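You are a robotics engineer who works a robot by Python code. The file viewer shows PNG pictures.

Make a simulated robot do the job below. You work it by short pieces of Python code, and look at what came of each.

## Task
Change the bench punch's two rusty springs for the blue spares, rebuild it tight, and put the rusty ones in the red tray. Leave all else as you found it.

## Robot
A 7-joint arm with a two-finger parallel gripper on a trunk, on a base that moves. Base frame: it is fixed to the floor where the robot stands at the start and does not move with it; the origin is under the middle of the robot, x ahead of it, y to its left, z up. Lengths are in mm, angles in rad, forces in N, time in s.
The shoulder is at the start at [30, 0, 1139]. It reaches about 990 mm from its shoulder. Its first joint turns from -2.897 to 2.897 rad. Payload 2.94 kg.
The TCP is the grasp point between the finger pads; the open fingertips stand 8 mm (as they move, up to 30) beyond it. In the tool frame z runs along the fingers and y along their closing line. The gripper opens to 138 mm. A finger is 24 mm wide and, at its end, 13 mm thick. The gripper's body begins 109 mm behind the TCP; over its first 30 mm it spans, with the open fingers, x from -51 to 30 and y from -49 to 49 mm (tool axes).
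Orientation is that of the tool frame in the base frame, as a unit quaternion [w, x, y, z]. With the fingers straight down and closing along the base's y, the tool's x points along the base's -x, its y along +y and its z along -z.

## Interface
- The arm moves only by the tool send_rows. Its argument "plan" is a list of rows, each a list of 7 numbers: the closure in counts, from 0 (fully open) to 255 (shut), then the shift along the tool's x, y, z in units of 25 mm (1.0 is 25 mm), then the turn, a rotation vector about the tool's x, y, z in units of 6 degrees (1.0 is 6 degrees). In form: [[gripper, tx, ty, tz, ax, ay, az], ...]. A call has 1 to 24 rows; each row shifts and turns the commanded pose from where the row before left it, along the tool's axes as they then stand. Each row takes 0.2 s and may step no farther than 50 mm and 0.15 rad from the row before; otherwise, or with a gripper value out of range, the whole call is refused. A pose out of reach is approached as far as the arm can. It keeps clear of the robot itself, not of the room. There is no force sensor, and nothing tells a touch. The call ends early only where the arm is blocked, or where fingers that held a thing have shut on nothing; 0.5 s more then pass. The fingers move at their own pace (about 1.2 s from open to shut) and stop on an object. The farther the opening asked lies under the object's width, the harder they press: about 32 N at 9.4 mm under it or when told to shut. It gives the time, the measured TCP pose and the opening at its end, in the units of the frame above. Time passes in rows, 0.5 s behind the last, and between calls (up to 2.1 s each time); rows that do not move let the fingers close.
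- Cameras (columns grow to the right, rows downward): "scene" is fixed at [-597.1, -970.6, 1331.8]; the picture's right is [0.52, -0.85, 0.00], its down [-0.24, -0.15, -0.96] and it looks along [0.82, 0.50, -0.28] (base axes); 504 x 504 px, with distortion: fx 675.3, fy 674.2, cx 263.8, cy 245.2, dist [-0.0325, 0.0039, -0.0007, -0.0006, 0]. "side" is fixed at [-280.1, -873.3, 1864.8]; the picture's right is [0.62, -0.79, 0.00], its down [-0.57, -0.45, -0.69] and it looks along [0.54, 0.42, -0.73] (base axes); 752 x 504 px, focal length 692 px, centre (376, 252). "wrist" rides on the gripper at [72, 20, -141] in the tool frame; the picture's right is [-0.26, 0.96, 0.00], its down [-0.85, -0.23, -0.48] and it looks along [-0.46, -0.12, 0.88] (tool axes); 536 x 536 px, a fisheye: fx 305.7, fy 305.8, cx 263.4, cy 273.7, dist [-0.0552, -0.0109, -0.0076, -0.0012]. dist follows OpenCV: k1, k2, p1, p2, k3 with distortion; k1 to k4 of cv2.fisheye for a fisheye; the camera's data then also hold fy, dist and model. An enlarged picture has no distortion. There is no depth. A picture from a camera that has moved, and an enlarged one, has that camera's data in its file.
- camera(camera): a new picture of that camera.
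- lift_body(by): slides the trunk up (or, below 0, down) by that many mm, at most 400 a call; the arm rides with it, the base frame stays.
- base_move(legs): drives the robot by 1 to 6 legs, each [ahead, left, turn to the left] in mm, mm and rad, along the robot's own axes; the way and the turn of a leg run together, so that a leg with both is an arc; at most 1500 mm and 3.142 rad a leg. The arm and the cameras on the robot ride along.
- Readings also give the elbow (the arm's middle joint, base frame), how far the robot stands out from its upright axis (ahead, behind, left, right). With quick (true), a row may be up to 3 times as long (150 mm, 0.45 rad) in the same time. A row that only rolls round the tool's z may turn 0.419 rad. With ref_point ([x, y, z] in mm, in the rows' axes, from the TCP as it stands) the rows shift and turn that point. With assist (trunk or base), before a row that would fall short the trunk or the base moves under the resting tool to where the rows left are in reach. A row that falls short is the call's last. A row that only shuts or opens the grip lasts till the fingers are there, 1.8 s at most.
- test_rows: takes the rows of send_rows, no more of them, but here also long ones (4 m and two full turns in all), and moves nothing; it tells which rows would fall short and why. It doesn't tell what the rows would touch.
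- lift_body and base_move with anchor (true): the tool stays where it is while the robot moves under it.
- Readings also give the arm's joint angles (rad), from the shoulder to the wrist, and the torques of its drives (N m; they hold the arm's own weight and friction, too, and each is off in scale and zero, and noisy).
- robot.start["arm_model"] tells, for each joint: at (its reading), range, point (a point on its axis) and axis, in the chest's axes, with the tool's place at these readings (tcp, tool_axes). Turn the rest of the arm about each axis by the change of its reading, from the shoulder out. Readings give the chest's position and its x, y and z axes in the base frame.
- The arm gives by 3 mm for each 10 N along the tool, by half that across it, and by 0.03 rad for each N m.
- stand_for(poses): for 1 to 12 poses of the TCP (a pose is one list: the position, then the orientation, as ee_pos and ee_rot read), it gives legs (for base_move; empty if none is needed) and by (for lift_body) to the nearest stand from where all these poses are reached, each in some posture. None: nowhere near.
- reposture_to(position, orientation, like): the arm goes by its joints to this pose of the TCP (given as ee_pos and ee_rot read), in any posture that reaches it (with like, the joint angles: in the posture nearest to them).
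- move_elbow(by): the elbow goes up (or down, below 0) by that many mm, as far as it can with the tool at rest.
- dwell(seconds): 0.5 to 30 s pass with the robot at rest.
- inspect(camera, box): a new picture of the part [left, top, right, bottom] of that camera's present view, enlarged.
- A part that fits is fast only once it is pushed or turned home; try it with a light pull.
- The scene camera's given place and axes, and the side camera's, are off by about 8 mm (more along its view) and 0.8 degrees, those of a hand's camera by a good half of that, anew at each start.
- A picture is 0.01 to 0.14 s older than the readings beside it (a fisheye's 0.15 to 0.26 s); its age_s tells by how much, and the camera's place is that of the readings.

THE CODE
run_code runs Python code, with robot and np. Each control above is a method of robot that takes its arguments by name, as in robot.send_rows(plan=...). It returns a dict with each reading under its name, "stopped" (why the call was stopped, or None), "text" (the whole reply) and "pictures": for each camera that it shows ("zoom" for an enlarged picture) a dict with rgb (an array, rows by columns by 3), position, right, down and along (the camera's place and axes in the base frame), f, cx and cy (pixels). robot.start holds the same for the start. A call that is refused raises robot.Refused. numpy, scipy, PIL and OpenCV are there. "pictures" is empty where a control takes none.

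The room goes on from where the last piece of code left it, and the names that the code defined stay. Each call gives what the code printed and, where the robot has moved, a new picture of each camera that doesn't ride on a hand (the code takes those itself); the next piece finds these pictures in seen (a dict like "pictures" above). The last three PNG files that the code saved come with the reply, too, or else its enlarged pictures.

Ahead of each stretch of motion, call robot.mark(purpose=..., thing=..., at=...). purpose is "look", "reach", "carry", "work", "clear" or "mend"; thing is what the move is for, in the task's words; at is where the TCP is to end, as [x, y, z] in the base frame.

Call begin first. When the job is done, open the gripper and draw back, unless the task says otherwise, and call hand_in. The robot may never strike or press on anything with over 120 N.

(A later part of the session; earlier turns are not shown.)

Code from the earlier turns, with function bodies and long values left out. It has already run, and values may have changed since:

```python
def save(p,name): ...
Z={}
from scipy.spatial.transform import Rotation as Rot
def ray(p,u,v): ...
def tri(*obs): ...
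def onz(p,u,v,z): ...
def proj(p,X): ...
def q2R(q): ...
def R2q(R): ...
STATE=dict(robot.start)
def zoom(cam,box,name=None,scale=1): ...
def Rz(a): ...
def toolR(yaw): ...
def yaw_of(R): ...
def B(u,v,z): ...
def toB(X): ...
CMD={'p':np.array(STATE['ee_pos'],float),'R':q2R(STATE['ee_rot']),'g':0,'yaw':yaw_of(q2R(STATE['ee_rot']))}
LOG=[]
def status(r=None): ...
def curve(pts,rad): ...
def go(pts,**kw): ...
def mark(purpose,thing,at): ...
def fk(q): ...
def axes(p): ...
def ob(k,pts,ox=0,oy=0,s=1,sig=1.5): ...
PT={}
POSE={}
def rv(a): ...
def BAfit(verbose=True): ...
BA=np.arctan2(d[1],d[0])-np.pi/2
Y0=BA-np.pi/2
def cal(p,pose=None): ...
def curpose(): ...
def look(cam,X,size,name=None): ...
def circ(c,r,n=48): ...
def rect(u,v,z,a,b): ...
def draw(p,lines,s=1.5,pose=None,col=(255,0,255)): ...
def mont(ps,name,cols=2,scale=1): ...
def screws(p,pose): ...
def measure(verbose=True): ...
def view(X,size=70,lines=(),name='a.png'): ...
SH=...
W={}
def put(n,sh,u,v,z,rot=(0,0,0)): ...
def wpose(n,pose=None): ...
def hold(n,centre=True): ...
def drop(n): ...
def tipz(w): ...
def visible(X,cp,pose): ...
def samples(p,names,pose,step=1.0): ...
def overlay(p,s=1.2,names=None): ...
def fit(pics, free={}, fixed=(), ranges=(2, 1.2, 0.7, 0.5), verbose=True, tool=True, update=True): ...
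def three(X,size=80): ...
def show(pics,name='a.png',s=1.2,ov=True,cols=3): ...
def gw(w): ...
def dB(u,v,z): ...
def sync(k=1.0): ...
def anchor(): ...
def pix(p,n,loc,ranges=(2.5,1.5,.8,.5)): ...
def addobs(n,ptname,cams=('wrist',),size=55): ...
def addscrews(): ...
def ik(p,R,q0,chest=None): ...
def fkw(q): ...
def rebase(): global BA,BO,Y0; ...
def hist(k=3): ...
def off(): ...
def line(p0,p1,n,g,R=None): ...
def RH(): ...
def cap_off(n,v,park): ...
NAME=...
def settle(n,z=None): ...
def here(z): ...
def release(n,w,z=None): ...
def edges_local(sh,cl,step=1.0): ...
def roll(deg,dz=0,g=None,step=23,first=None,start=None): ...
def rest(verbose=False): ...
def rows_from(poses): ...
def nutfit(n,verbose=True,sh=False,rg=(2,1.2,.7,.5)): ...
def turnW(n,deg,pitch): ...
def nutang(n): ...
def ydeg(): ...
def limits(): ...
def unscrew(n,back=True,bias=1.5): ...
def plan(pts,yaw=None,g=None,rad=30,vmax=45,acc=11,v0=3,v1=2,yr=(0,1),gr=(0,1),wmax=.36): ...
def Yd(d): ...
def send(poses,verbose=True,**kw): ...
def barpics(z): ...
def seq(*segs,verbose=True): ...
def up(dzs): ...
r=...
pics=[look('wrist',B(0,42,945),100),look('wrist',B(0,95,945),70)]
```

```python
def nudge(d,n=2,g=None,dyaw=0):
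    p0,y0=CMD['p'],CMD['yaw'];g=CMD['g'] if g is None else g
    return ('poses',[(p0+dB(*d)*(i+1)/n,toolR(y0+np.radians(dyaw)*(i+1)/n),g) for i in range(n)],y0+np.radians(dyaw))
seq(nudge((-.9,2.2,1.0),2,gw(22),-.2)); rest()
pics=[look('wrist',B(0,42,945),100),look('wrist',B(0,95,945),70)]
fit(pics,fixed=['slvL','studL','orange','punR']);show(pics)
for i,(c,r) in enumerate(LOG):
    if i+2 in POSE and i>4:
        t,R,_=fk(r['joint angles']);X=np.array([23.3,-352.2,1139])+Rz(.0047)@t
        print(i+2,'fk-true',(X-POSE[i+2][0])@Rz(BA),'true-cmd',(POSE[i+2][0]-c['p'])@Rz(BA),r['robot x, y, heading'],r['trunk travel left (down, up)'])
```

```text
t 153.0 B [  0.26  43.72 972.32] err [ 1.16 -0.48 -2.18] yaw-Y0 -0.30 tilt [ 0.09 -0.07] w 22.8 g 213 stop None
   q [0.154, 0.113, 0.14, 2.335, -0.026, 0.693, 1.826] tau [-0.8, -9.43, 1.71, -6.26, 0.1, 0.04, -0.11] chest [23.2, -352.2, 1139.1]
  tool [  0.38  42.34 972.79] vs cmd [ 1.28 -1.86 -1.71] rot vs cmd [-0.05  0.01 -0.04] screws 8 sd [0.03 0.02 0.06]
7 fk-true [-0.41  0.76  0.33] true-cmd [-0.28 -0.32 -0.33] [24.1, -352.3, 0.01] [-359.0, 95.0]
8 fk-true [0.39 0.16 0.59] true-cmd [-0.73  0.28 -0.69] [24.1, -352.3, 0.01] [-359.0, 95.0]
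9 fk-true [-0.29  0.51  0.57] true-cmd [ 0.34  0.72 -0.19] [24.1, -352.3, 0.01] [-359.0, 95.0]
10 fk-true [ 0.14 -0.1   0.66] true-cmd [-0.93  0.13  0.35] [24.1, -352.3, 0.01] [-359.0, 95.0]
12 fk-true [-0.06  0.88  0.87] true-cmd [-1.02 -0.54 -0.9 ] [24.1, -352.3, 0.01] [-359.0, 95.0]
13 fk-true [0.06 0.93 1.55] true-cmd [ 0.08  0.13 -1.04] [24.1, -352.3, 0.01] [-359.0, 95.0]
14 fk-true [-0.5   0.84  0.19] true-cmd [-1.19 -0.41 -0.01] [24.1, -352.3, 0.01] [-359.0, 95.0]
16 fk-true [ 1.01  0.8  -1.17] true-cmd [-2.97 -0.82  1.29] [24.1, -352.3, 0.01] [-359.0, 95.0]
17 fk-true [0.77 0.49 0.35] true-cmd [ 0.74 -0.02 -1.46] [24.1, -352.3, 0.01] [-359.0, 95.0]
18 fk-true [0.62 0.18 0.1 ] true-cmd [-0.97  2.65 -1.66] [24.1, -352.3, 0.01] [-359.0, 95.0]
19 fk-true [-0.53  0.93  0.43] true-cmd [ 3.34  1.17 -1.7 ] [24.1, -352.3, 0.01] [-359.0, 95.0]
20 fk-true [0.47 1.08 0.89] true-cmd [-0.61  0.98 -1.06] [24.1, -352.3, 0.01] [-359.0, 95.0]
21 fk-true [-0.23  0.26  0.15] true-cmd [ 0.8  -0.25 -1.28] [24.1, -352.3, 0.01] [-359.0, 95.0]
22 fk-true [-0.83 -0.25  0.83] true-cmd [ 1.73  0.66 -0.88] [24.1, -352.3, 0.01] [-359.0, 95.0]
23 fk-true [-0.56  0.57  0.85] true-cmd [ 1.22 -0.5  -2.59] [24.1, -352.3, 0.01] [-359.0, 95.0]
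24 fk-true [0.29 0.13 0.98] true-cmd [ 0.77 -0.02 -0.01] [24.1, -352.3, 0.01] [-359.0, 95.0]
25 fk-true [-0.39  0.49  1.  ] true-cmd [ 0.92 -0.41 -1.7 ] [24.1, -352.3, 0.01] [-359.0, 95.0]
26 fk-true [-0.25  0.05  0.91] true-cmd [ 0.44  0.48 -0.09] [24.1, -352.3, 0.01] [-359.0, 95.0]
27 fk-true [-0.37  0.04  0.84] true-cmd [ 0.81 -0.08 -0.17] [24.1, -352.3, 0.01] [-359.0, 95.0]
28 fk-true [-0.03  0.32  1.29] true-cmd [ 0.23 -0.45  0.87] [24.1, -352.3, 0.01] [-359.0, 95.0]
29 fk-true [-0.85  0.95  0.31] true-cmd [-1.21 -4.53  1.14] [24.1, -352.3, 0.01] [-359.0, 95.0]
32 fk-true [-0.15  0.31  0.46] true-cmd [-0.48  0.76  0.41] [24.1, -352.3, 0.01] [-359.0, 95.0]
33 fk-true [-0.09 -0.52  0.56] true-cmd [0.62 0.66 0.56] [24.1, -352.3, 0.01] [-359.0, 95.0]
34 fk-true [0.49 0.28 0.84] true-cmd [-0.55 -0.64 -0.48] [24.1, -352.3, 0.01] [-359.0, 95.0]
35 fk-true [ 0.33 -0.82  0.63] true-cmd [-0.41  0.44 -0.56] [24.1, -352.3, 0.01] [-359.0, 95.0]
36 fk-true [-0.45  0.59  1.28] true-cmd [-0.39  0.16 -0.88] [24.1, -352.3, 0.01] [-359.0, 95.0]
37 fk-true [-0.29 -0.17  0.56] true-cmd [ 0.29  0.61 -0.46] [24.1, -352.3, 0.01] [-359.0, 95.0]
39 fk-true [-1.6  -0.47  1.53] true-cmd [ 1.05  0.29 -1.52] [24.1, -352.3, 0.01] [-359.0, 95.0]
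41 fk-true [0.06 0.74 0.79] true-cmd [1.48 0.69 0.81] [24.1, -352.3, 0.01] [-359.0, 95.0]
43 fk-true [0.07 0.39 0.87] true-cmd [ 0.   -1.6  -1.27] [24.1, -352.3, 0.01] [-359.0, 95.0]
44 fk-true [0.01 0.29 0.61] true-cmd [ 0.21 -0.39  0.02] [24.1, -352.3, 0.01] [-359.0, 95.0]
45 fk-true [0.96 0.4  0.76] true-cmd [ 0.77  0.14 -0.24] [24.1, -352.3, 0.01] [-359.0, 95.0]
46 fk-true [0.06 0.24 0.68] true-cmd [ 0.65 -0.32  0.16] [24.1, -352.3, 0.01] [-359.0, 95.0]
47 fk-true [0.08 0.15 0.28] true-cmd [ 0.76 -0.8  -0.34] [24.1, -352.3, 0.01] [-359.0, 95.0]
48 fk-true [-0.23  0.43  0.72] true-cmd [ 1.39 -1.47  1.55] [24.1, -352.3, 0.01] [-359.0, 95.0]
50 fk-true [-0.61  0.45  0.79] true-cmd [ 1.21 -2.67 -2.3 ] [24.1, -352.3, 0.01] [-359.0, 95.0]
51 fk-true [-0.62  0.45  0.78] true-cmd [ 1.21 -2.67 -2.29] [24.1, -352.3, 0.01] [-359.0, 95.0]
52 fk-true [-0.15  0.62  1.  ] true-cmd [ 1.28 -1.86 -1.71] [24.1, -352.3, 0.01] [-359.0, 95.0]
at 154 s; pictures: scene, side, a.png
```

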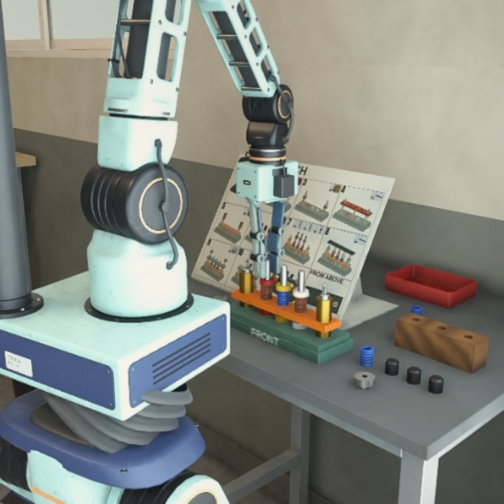

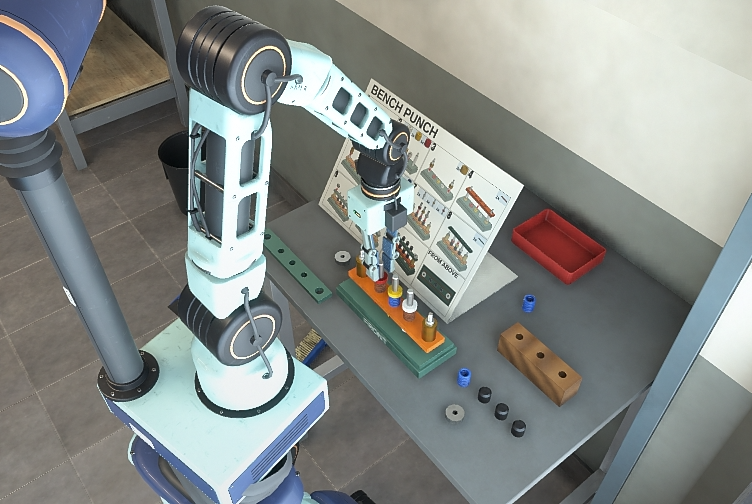

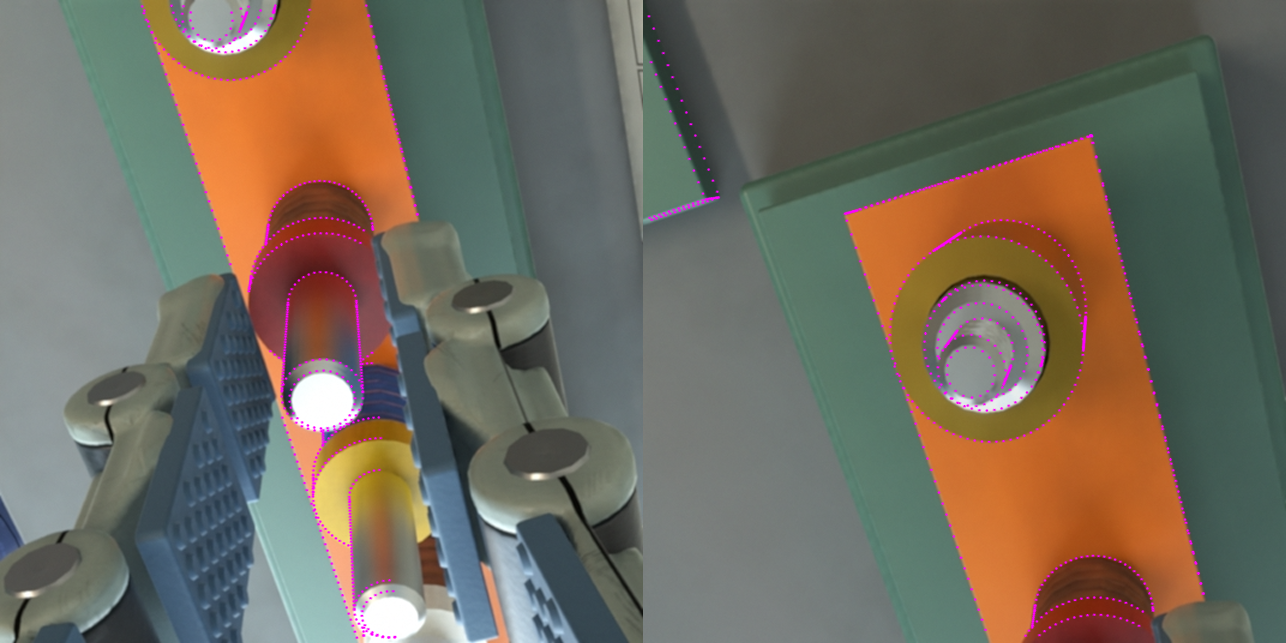

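```python
sync(.8); hold('punR'); GP=255
mark('work',NAME['punR'],B(0,42,1035))
a=CMD['p']
seq(('grip',GP),lambda:('poses',[(a+dB(0,v,z),CMD['R'],GP) for v,z in((-.3,2),(-.5,5),(-.5,9),(-.5,14),(-.5,19),(-.5,24))]));rest()
pics=three(B(0,42,940),100)+[look('wrist',B(0,95,945),70)]
fit(pics,free={'punR':(.5,.5),'sprR':((.5,.5,1),.5)},fixed=['slvL','studL','orange'])
show(pics[:3],'b.png')
if abs(toB(W['sprR']['p'])[2]-898)<1:
    seq(up([4,6,7,8,8,6]));rest()
    pics=three(B(0,42,965),110)+[look('wrist',B(0,95,945),70)]
    fit(pics,free={'punR':(.5,.5),'sprR':((.5,.5,1),.5)},fixed=['slvL','studL','orange'])
    show(pics[:3]+[look('scene',B(0,42,950),60)],cols=2)
```

```text
t 155.8 B [  0.27  42.8  998.92] err [0.15 0.59 1.79] yaw-Y0 -0.30 tilt [ 0.09 -0.07] w 11.8 g 255 stop None
   q [0.154, 0.058, 0.14, 2.311, -0.01, 0.773, 1.813] tau [-0.5, -8.82, 1.4, -6.13, 0.0, -0.03, -0.06] chest [23.1, -352.2, 1139.1]
  tool [ -0.52  43.28 997.49] vs cmd [-0.65  1.07  0.36] rot vs cmd [-0.02  0.01 -0.04] screws 8 sd [0.03 0.03 0.06]
   punR [ -0.16  41.93 952.4 ] rot [ 0.12 -0.38 -0.01] in tool [-1.32  0.37 45.09] sd [0.07 0.07 0.07]
   sprR [  0.63  42.08 897.75] rot [-0.02  0.09  0.  ] in tool [-1.16  1.17 99.75] sd [0.12 0.13 0.19]
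t 157.8 B [  -0.67   42.87 1038.42] err [-0.8   0.67  2.29] yaw-Y0 -0.30 tilt [ 0.09 -0.07] w 11.8 g 255 stop None
   q [0.154, -0.017, 0.136, 2.257, 0.003, 0.901, 1.799] tau [-0.74, -7.88, 1.32, -6.87, 0.03, 0.03, -0.11] chest [23.2, -352.2, 1139.1]
  tool [  -0.41   43.13 1036.77] vs cmd [-0.54  0.92  0.64] rot vs cmd [ 0.04 -0.05 -0.07] screws 8 sd [0.04 0.03 0.06]
   punR [ -0.14  41.76 991.66] rot [ 0.28 -0.5  -0.03] in tool [-1.4   0.24 45.11] sd [0.07 0.06 0.07]
   sprR [ -0.16  42.46 898.02] rot [ 0.03 -0.12  0.  ] in tool [ -0.75   0.13 138.75] sd [0.11 0.12 0.17]
at 158 s; pictures: scene, side, b.png, a.png
```

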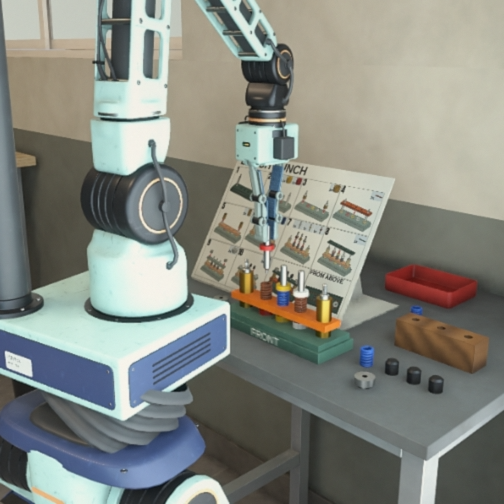

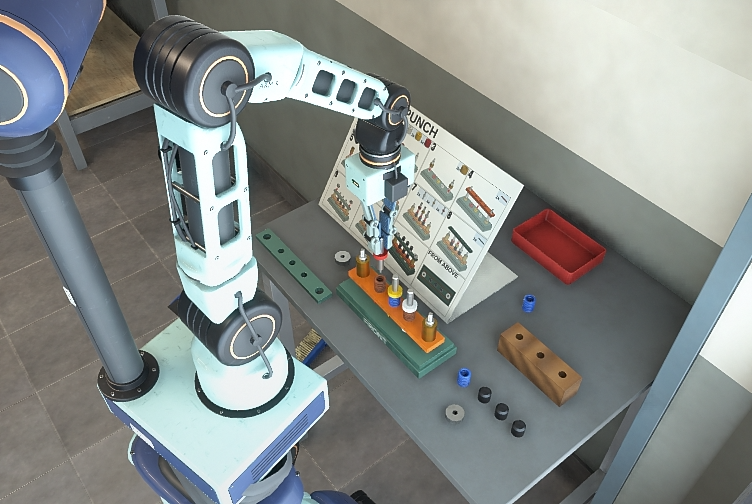

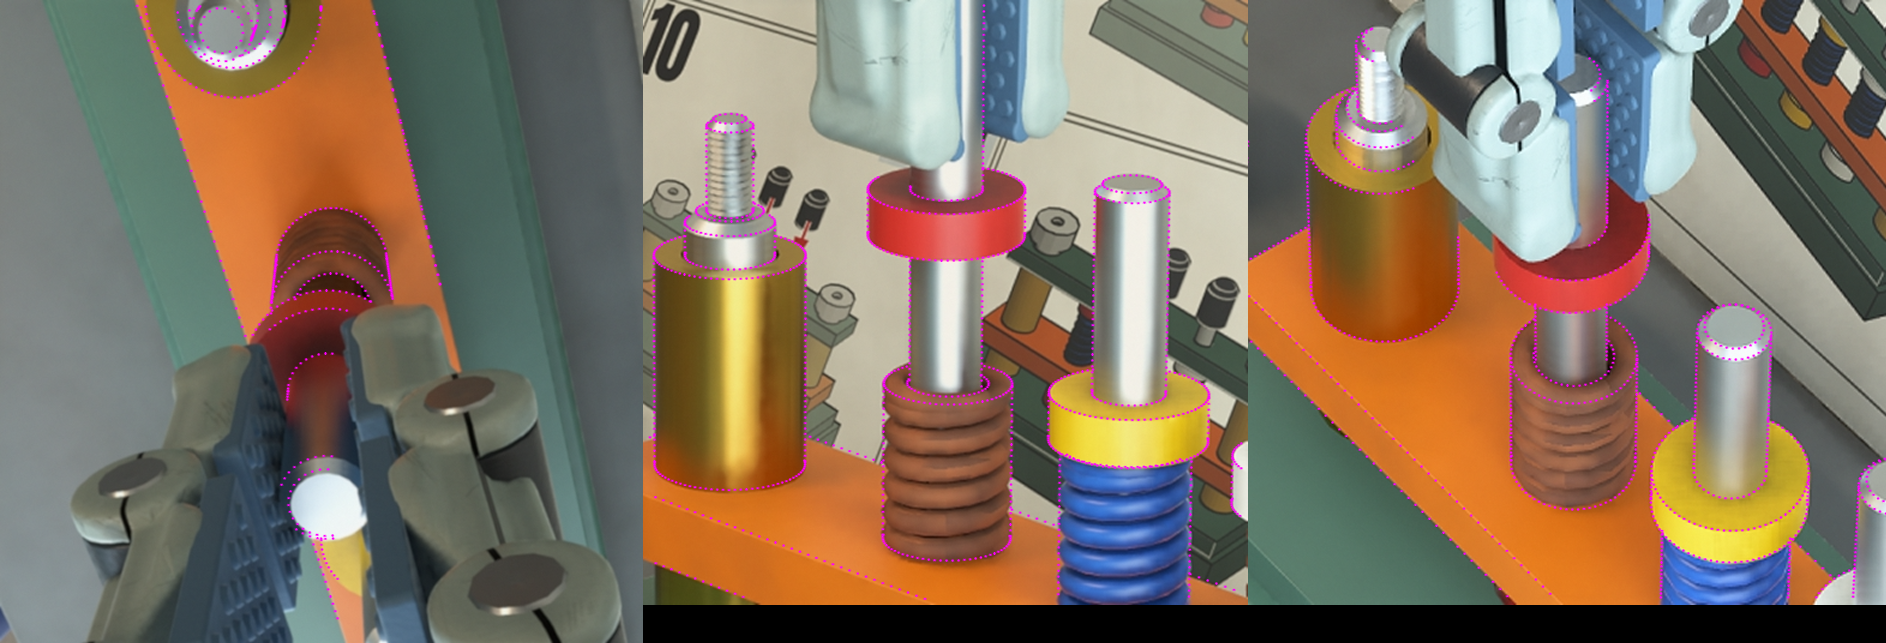

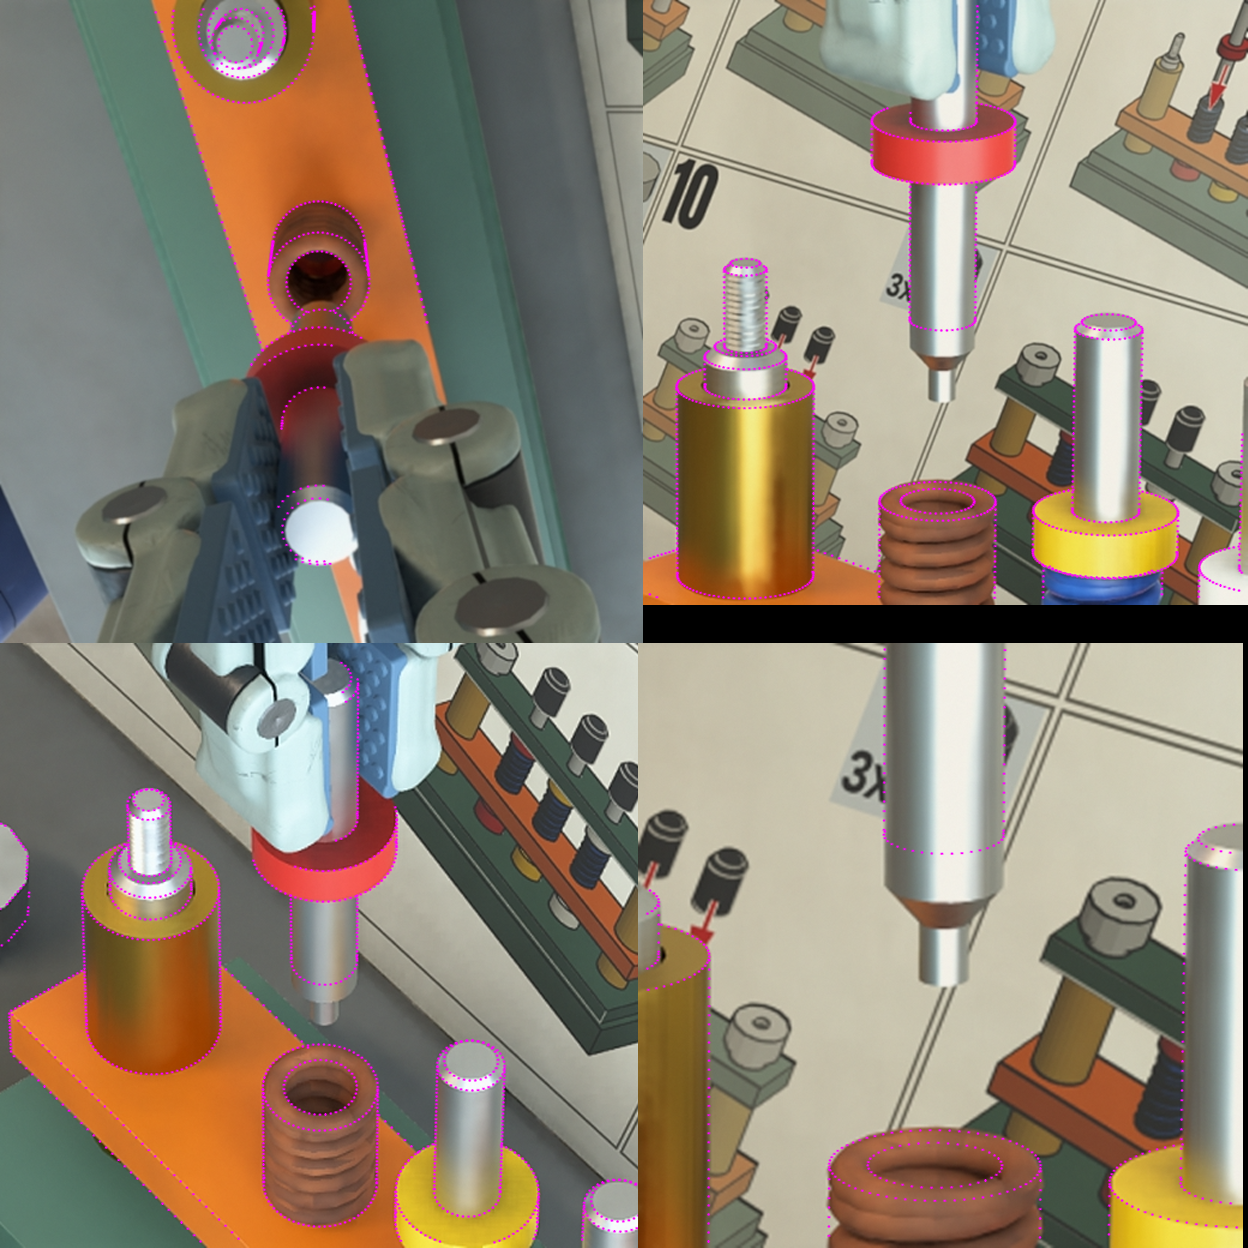

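```python
SH['punch']['prof']=[(2.5,-45),(2.5,-39),(6,-35),(6,0),(13,0),(13,8),(6,8),(6,42.3),(4.8,43.6)]
print('support foot',toB(onz(cal(Z['sA']),652/2,467/2,843)))
addscrews()
sync(.7); H1=toB(PT['h1']); print(H1)
def tipB(n,z=-40): p,R=wpose(n); return toB(p+R@[0,0,z])
d=tipB('punR')-toB(curpose()[0])
mark('carry',NAME['punR'],B(H1[0]-d[0],H1[1]-d[1],934.3))
go([here(1095),B(70,-130,1090),B(H1[0]-d[0],H1[1]-d[1],1040),B(H1[0]-d[0],H1[1]-d[1],985)],rad=[22,60,30]);rest()
def blockfit(n):
    pics=three(wpose(n)[0]+[0,0,-15],110)+[look('wrist',B(130,-240,889),130),look('wrist',B(224,-131,860),60),look('wrist',B(13,-200,860),90)]
    fit(pics,free={n:(.4,.4)},fixed=['block','capW']+[k for k in('sp1','sp2') if toB(W[k]['p'])[2]<850]);print('  tip-hole',tipB(n)-H1);return pics
show(blockfit('punR'))
```

```text
support foot [263.25  25.   843.52]
[ 130.32 -189.69  889.24]
t 161.7 B [ 128.94 -187.51  985.32] err [-0.76  1.01  0.32] yaw-Y0 -0.30 tilt [ 0.09 -0.07] w 11.8 g 255 stop None
   q [0.522, 0.426, -0.08, 1.833, 0.044, 0.883, 1.197] tau [-0.73, -15.53, 1.23, -7.23, 0.07, 0.01, -0.08] chest [23.6, -352.4, 1138.9]
  tool [ 129.19 -187.56  984.53] vs cmd [-0.51  0.96 -0.47] rot vs cmd [ 0.08 -0.13 -0.08] screws 8 sd [0.05 0.03 0.07]
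   punR [ 129.55 -188.97  939.17] rot [ 0.41 -0.49 -0.05] in tool [-1.47  0.27 45.37] sd [0.05 0.04 0.08]
  tip-hole [-0.43  1.02  9.93]
at 162 s; pictures: scene, side, a.png
```

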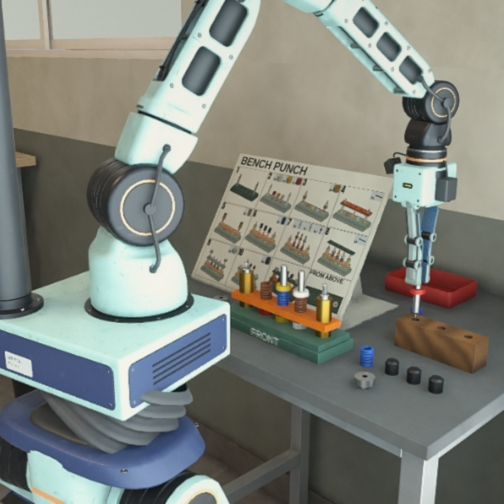

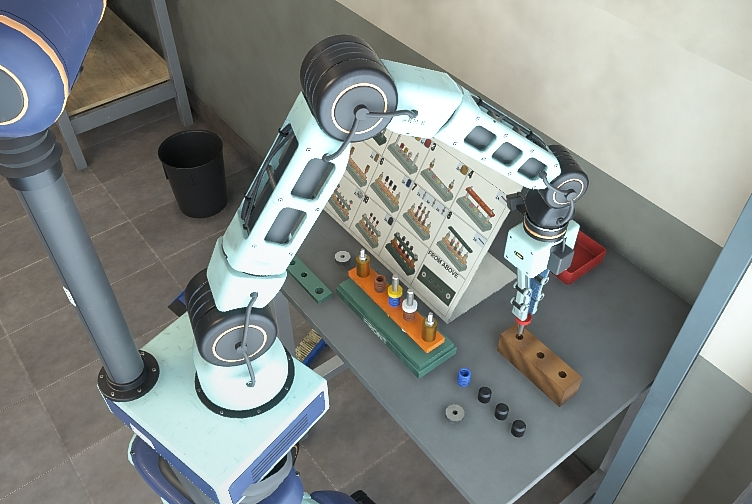

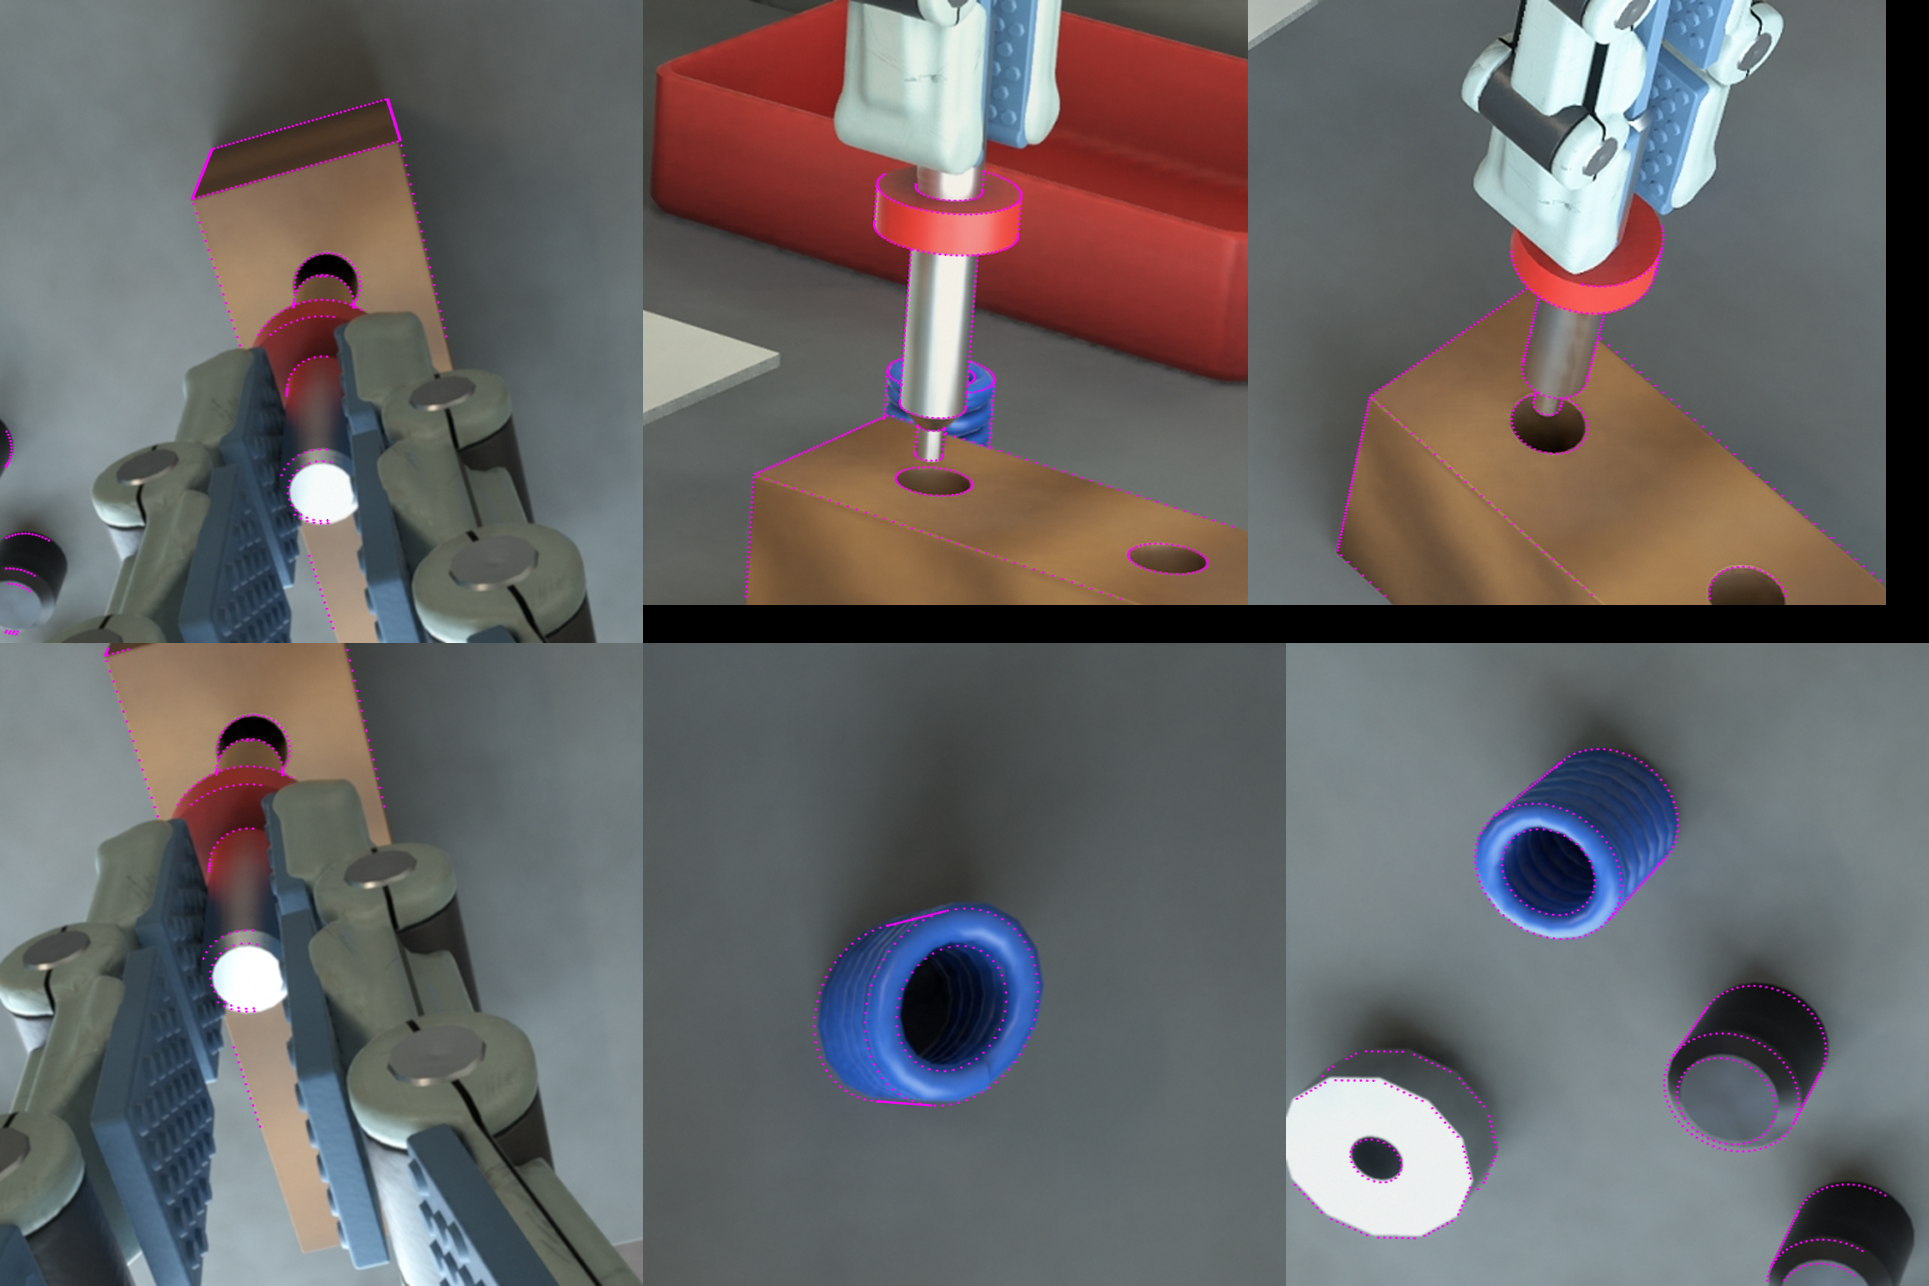

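```python
addscrews(); addobs('sp2','sp2'); addobs('sp1','sp1'); addobs('capW','capWpark')
def down(dxy,dzs,k=2):
    return lambda:('poses',[(CMD['p']+dB(dxy[0],dxy[1],0)*min(1,(i+1)/k)-np.array([0,0,z]),CMD['R'],CMD['g']) for i,z in enumerate(np.cumsum(dzs))])
seq(down((.45,-.8),[3,4,5,6,8,8,7,4]));rest()
show(blockfit('punR')[:3])
```

```text
obs sp2 wrist [-0.52  0.47] 284
  obs sp1 wrist [-0.04  0.07] 286
  obs capW wrist [-0.57  0.52] 275
t 164.2 B [ 129.23 -188.26  939.72] err [-0.92  1.05 -0.28] yaw-Y0 -0.30 tilt [0. 0.] w 11.8 g 255 stop None
   q [0.525, 0.504, -0.08, 1.862, 0.056, 0.777, 1.185] tau [-0.04, -16.48, 0.9, -6.87, 0.01, -0.05, -0.13] chest [23.8, -352.5, 1138.9]
  tool [ 129.09 -189.22  939.18] vs cmd [-1.06  0.1  -0.82] rot vs cmd [-0.03 -0.01 -0.07] screws 8 sd [0.05 0.03 0.07]
   punR [ 129.31 -190.51  894.02] rot [ 0.48 -0.15 -0.03] in tool [-1.27  0.22 45.16] sd [0.09 0.06 0.08]
  tip-hole [ -0.9   -0.49 -35.22]
at 165 s; pictures: scene, side, a.png
```

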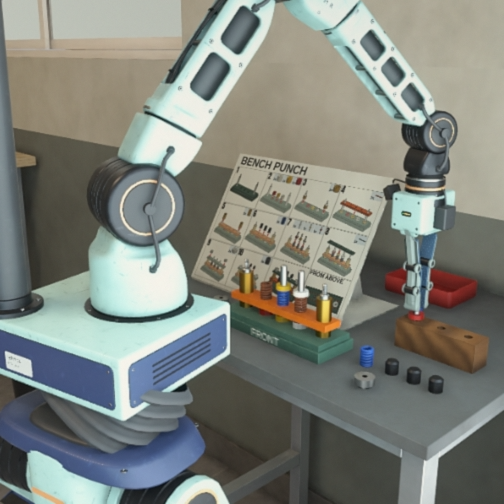

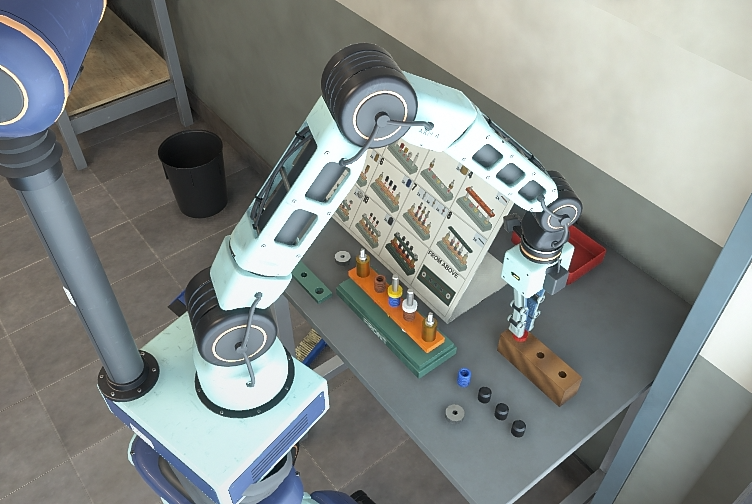

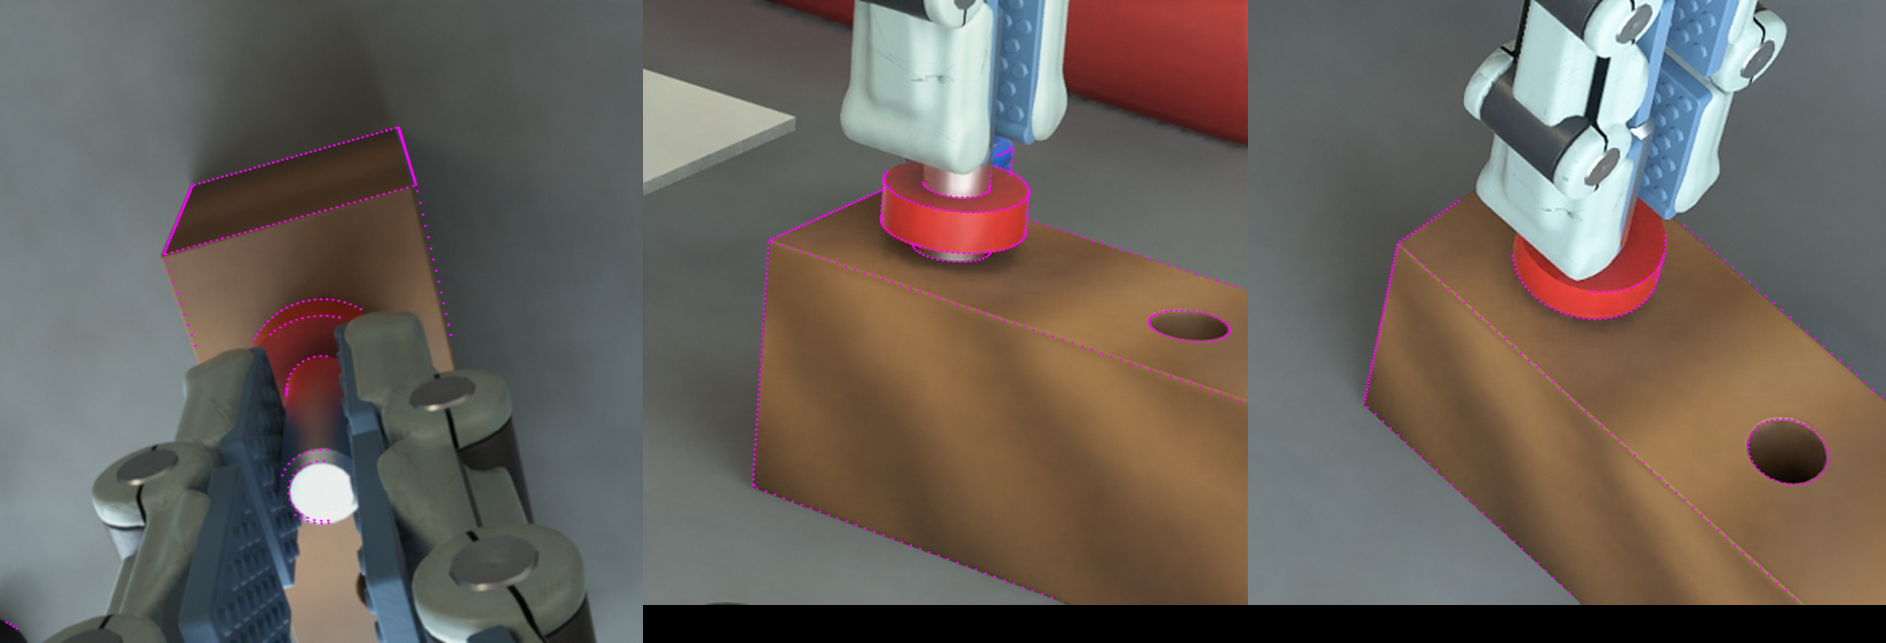

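```python
seq(down((.6,.3),[2.5,2])); P=measure(); print(toB(wpose('punR')[0]))
release('punR',34,889.2); sync(.6)
c=toB(W['sprR']['p'])
mark('reach',NAME['sprR'],B(c[0],c[1],934))
go([here(1025),B(60,-70,1045),B(c[0],c[1],1040),B(c[0],c[1],934)],rad=[45,60,25]);rest()
def stationfit(v,free,extra=(),z=920):
    pics=three(B(0,v,z),90)+[look('wrist',B(0,v+50,940),90)]+list(extra)
    fit(pics,free=free,fixed=['slvL','studL','slvR','studR','orange']);return pics
pics=stationfit(42,{'sprR':((.5,.5,.2),.1),'punR':((.7,.7,.5),1)},[look(c,B(130,-190,905),80) for c in('scene','side')])
show(pics)
```

```text
t 165.3 B [ 130.49 -187.96  936.32] err [-0.26  1.06  0.82] yaw-Y0 -0.30 tilt [0. 0.] w 11.8 g 255 stop None
   q [0.522, 0.513, -0.08, 1.866, 0.056, 0.766, 1.189] tau [-0.97, -16.73, 0.92, -6.73, 0.02, -0.01, -0.11] chest [23.6, -352.5, 1138.9]
  seen 8 rms 0.48 B [ 129.68 -188.02  934.99] vs cmd [-1.07  1.   -0.51] vs read [-0.81 -0.06 -1.33] rot vs cmd (deg, bench) [-0.04 -0.04 -0.06]
[ 129.93 -189.32  889.83]
t 170.2 B [  0.56  41.63 934.02] err [ 0.72 -0.83  0.02] yaw-Y0 -0.30 tilt [0. 0.] w 34.8 g 191 stop None
   q [0.11, 0.213, 0.091, 2.367, -0.037, 0.564, 1.829] tau [-1.0, -10.19, 1.79, -5.39, 0.07, -0.03, -0.07] chest [23.6, -352.5, 1138.9]
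  tool [  1.24  41.5  933.29] vs cmd [ 1.4  -0.96 -0.71] rot vs cmd [-0.13  0.09 -0.04] screws 8 sd [0.04 0.03 0.06]
   sprR [ -0.16  42.42 898.  ] rot [ 0.03 -0.12  0.  ] in tool [ 0.99 -1.36 35.29] sd [0.08 0.1  0.13]
   punR [ 129.93 -189.2   889.6 ] rot [-0.02  0.07 -0.03] in tool [-230.06  129.71   44.01] sd [0.1  0.07 0.08]
at 171 s; pictures: scene, side, a.png
```

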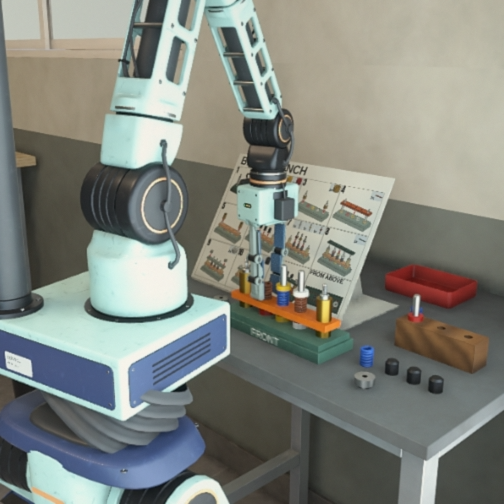

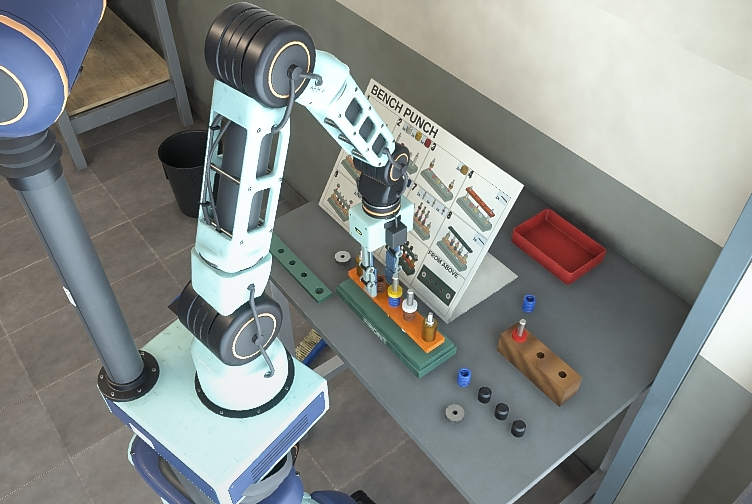

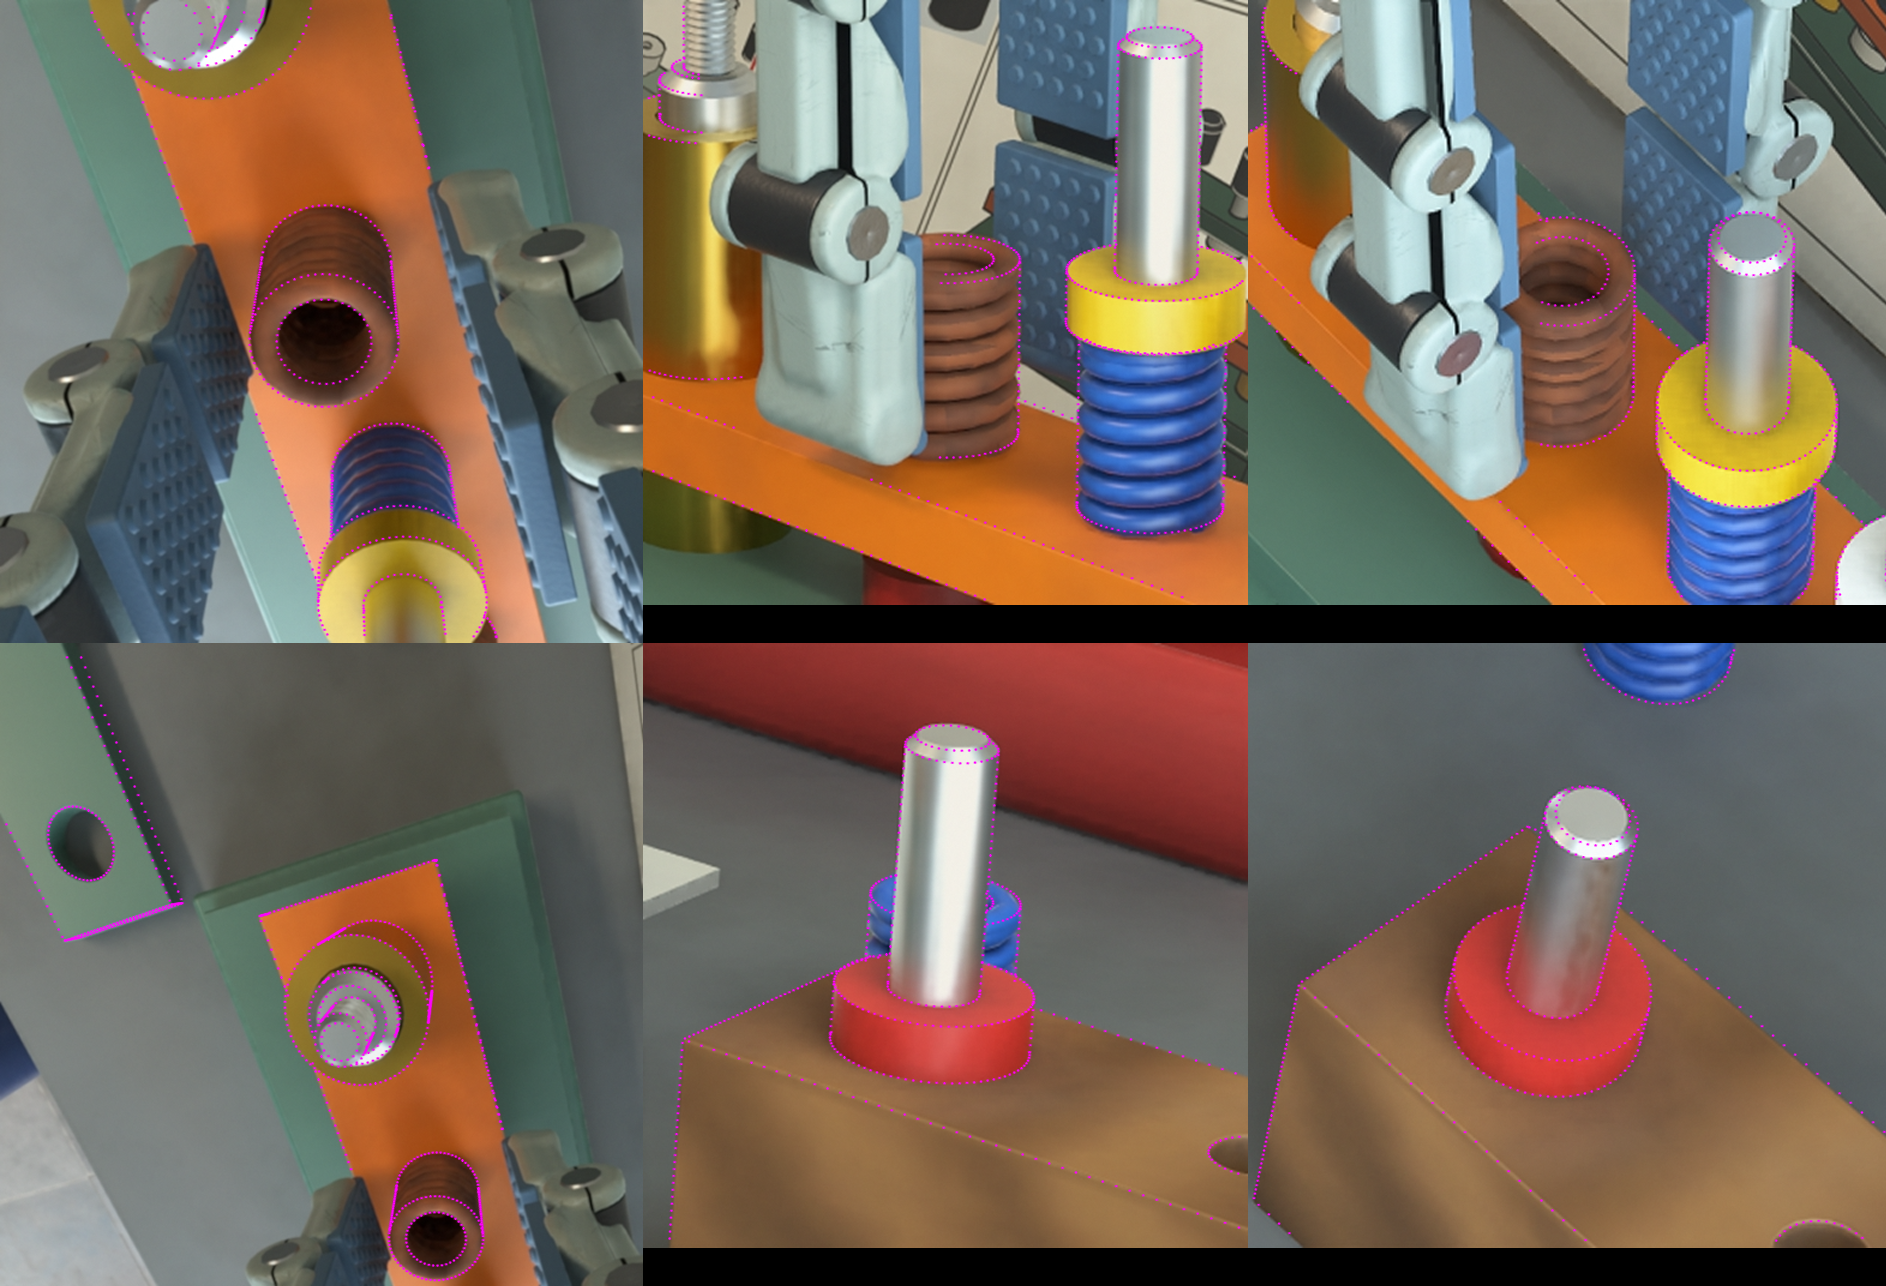

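```python
def boxpts(lo,hi,st=8):
    g=np.stack(np.meshgrid(*[np.linspace(a,b,max(2,int((b-a)/st)+1)) for a,b in zip(lo,hi)]),-1).reshape(-1,3)
    return g[((g==np.array(lo))|(g==np.array(hi))).any(1)]
def handpts(w):
    P=[boxpts((-30,-49,-178),(30,49,-109)),boxpts((-52,-17,-165),(-30,17,-120)),boxpts((55,-3,-185),(108,48,-128)),boxpts((-34,-34,-230),(34,34,-178))]
    for s in(1,-1):
        P+=[boxpts((-12,w/2,0),(12,w/2+14,30),5)*[1,s,1],boxpts((-15,w/2,-109),(15,max(w/2+22,40),3),6)*[1,s,1]]
    return np.vstack(P)
def d_sheet(X):
    o=np.array([74,-66,842]);e=np.array([150,0,263.]);L=np.linalg.norm(e);e/=L;d=X-o
    c=np.outer(np.clip(d@e,0,L),e);c[:,1]=np.clip(d[:,1],0,425);d1=np.linalg.norm(d-c,axis=1)-3
    return d1
def d_parts(Xw,skip):
    best=(1e9,None)
    for n in W:
        if n in skip or W[n]['held'] is not None: continue
        p,R=wpose(n);S=SH[W[n]['sh']];L=(Xw-p)@R
        if 'prof' in S:
            r=np.hypot(L[:,0],L[:,1]);d=min(np.hypot(np.maximum(r-max(a[0],b[0]),0),np.maximum(np.maximum(a[1]-L[:,2],L[:,2]-b[1]),0)).min() for a,b in zip(S['prof'],S['prof'][1:]) if b[1]>a[1])
        else:
            a,b,h=S['box'];d=np.linalg.norm(np.maximum(abs(L-[0,0,h/2])-[a,b,h/2],0),axis=1).min()
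        if d<best[0]: best=(round(float(d),1),n)
    return best
def clear(poses,w,skip=(),heldlen=0,reach=True):
    Hh=handpts(w)
    if heldlen: Hh=np.vstack([Hh,boxpts((-9,-9,20),(9,9,heldlen),5)])
    ds=[];dp=[];da=[];q=np.array(STATE['joint angles'])
    for p,R,g in poses:
        Xw=p+Hh@R.T;ds.append(d_sheet(toB(Xw)).min());dp.append(d_parts(Xw,skip))
        q=ik(p,R,q);pts=fkw(q)[2];A=pts[4]+np.outer(np.linspace(0,1,12),pts[5]-pts[4]);da.append(d_sheet(toB(A)).min()-55)
    print('  rows',len(poses),'hand-sheet %.0f'%min(ds),'arm-sheet %.0f'%min(da),'parts',min(dp),'q end',q)
    if reach: print('  ',robot.test_rows(plan=rows_from(poses[::-1][::2][::-1]))['text'])
TRAY1=[here(1040),B(110,-150,1050),B(335,-150,1030),B(358,-50,985),B(358,-50,885)]
ps,_=plan(TRAY1,rad=[25,70,70,35],yaw=Yd(90),yr=(.15,.6));clear(ps,22,['sprR'],36)
keep=dict(CMD);CMD.update(p=ps[-1][0],R=ps[-1][1],yaw=Yd(90));c=toB(W['sp2']['p'])
ps2,_=plan([B(358,-50,945),B(345,-135,950),B(c[0],c[1],945),B(c[0],c[1],876)],rad=[25,40,25]);clear(ps2,36,['sp2'],reach=False)
CMD.update(p=ps2[-1][0]);ps3,_=plan([B(c[0],c[1],1025),B(90,-130,1045),B(0,42,1040),B(0,42,940)],rad=[40,60,25],yaw=Y0,yr=(.33,.8));clear(ps3,22,['sp2','sprR'],36,reach=False)
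CMD.update(keep)
mont([look('side',B(330,-50,860),330),look('scene',B(330,-50,880),300)],'a.png',scale=1.3)
```

```text
rows 28 hand-sheet 21 arm-sheet 43 parts (8.5, 'orange') q end [ 0.31  1.13  0.09  0.85 -0.09  1.17  0.01]
   every row is in reach
  rows 15 hand-sheet 10 arm-sheet 20 parts (56.2, 'block') q end [ 0.49  0.78  0.09  1.58 -0.09  0.79 -0.12]
  rows 25 hand-sheet 13 arm-sheet 25 parts (6.1, 'orange') q end [ 0.11  0.2   0.09  2.37 -0.03  0.58  1.82]
at 171 s; pictures: scene, side, a.png
```

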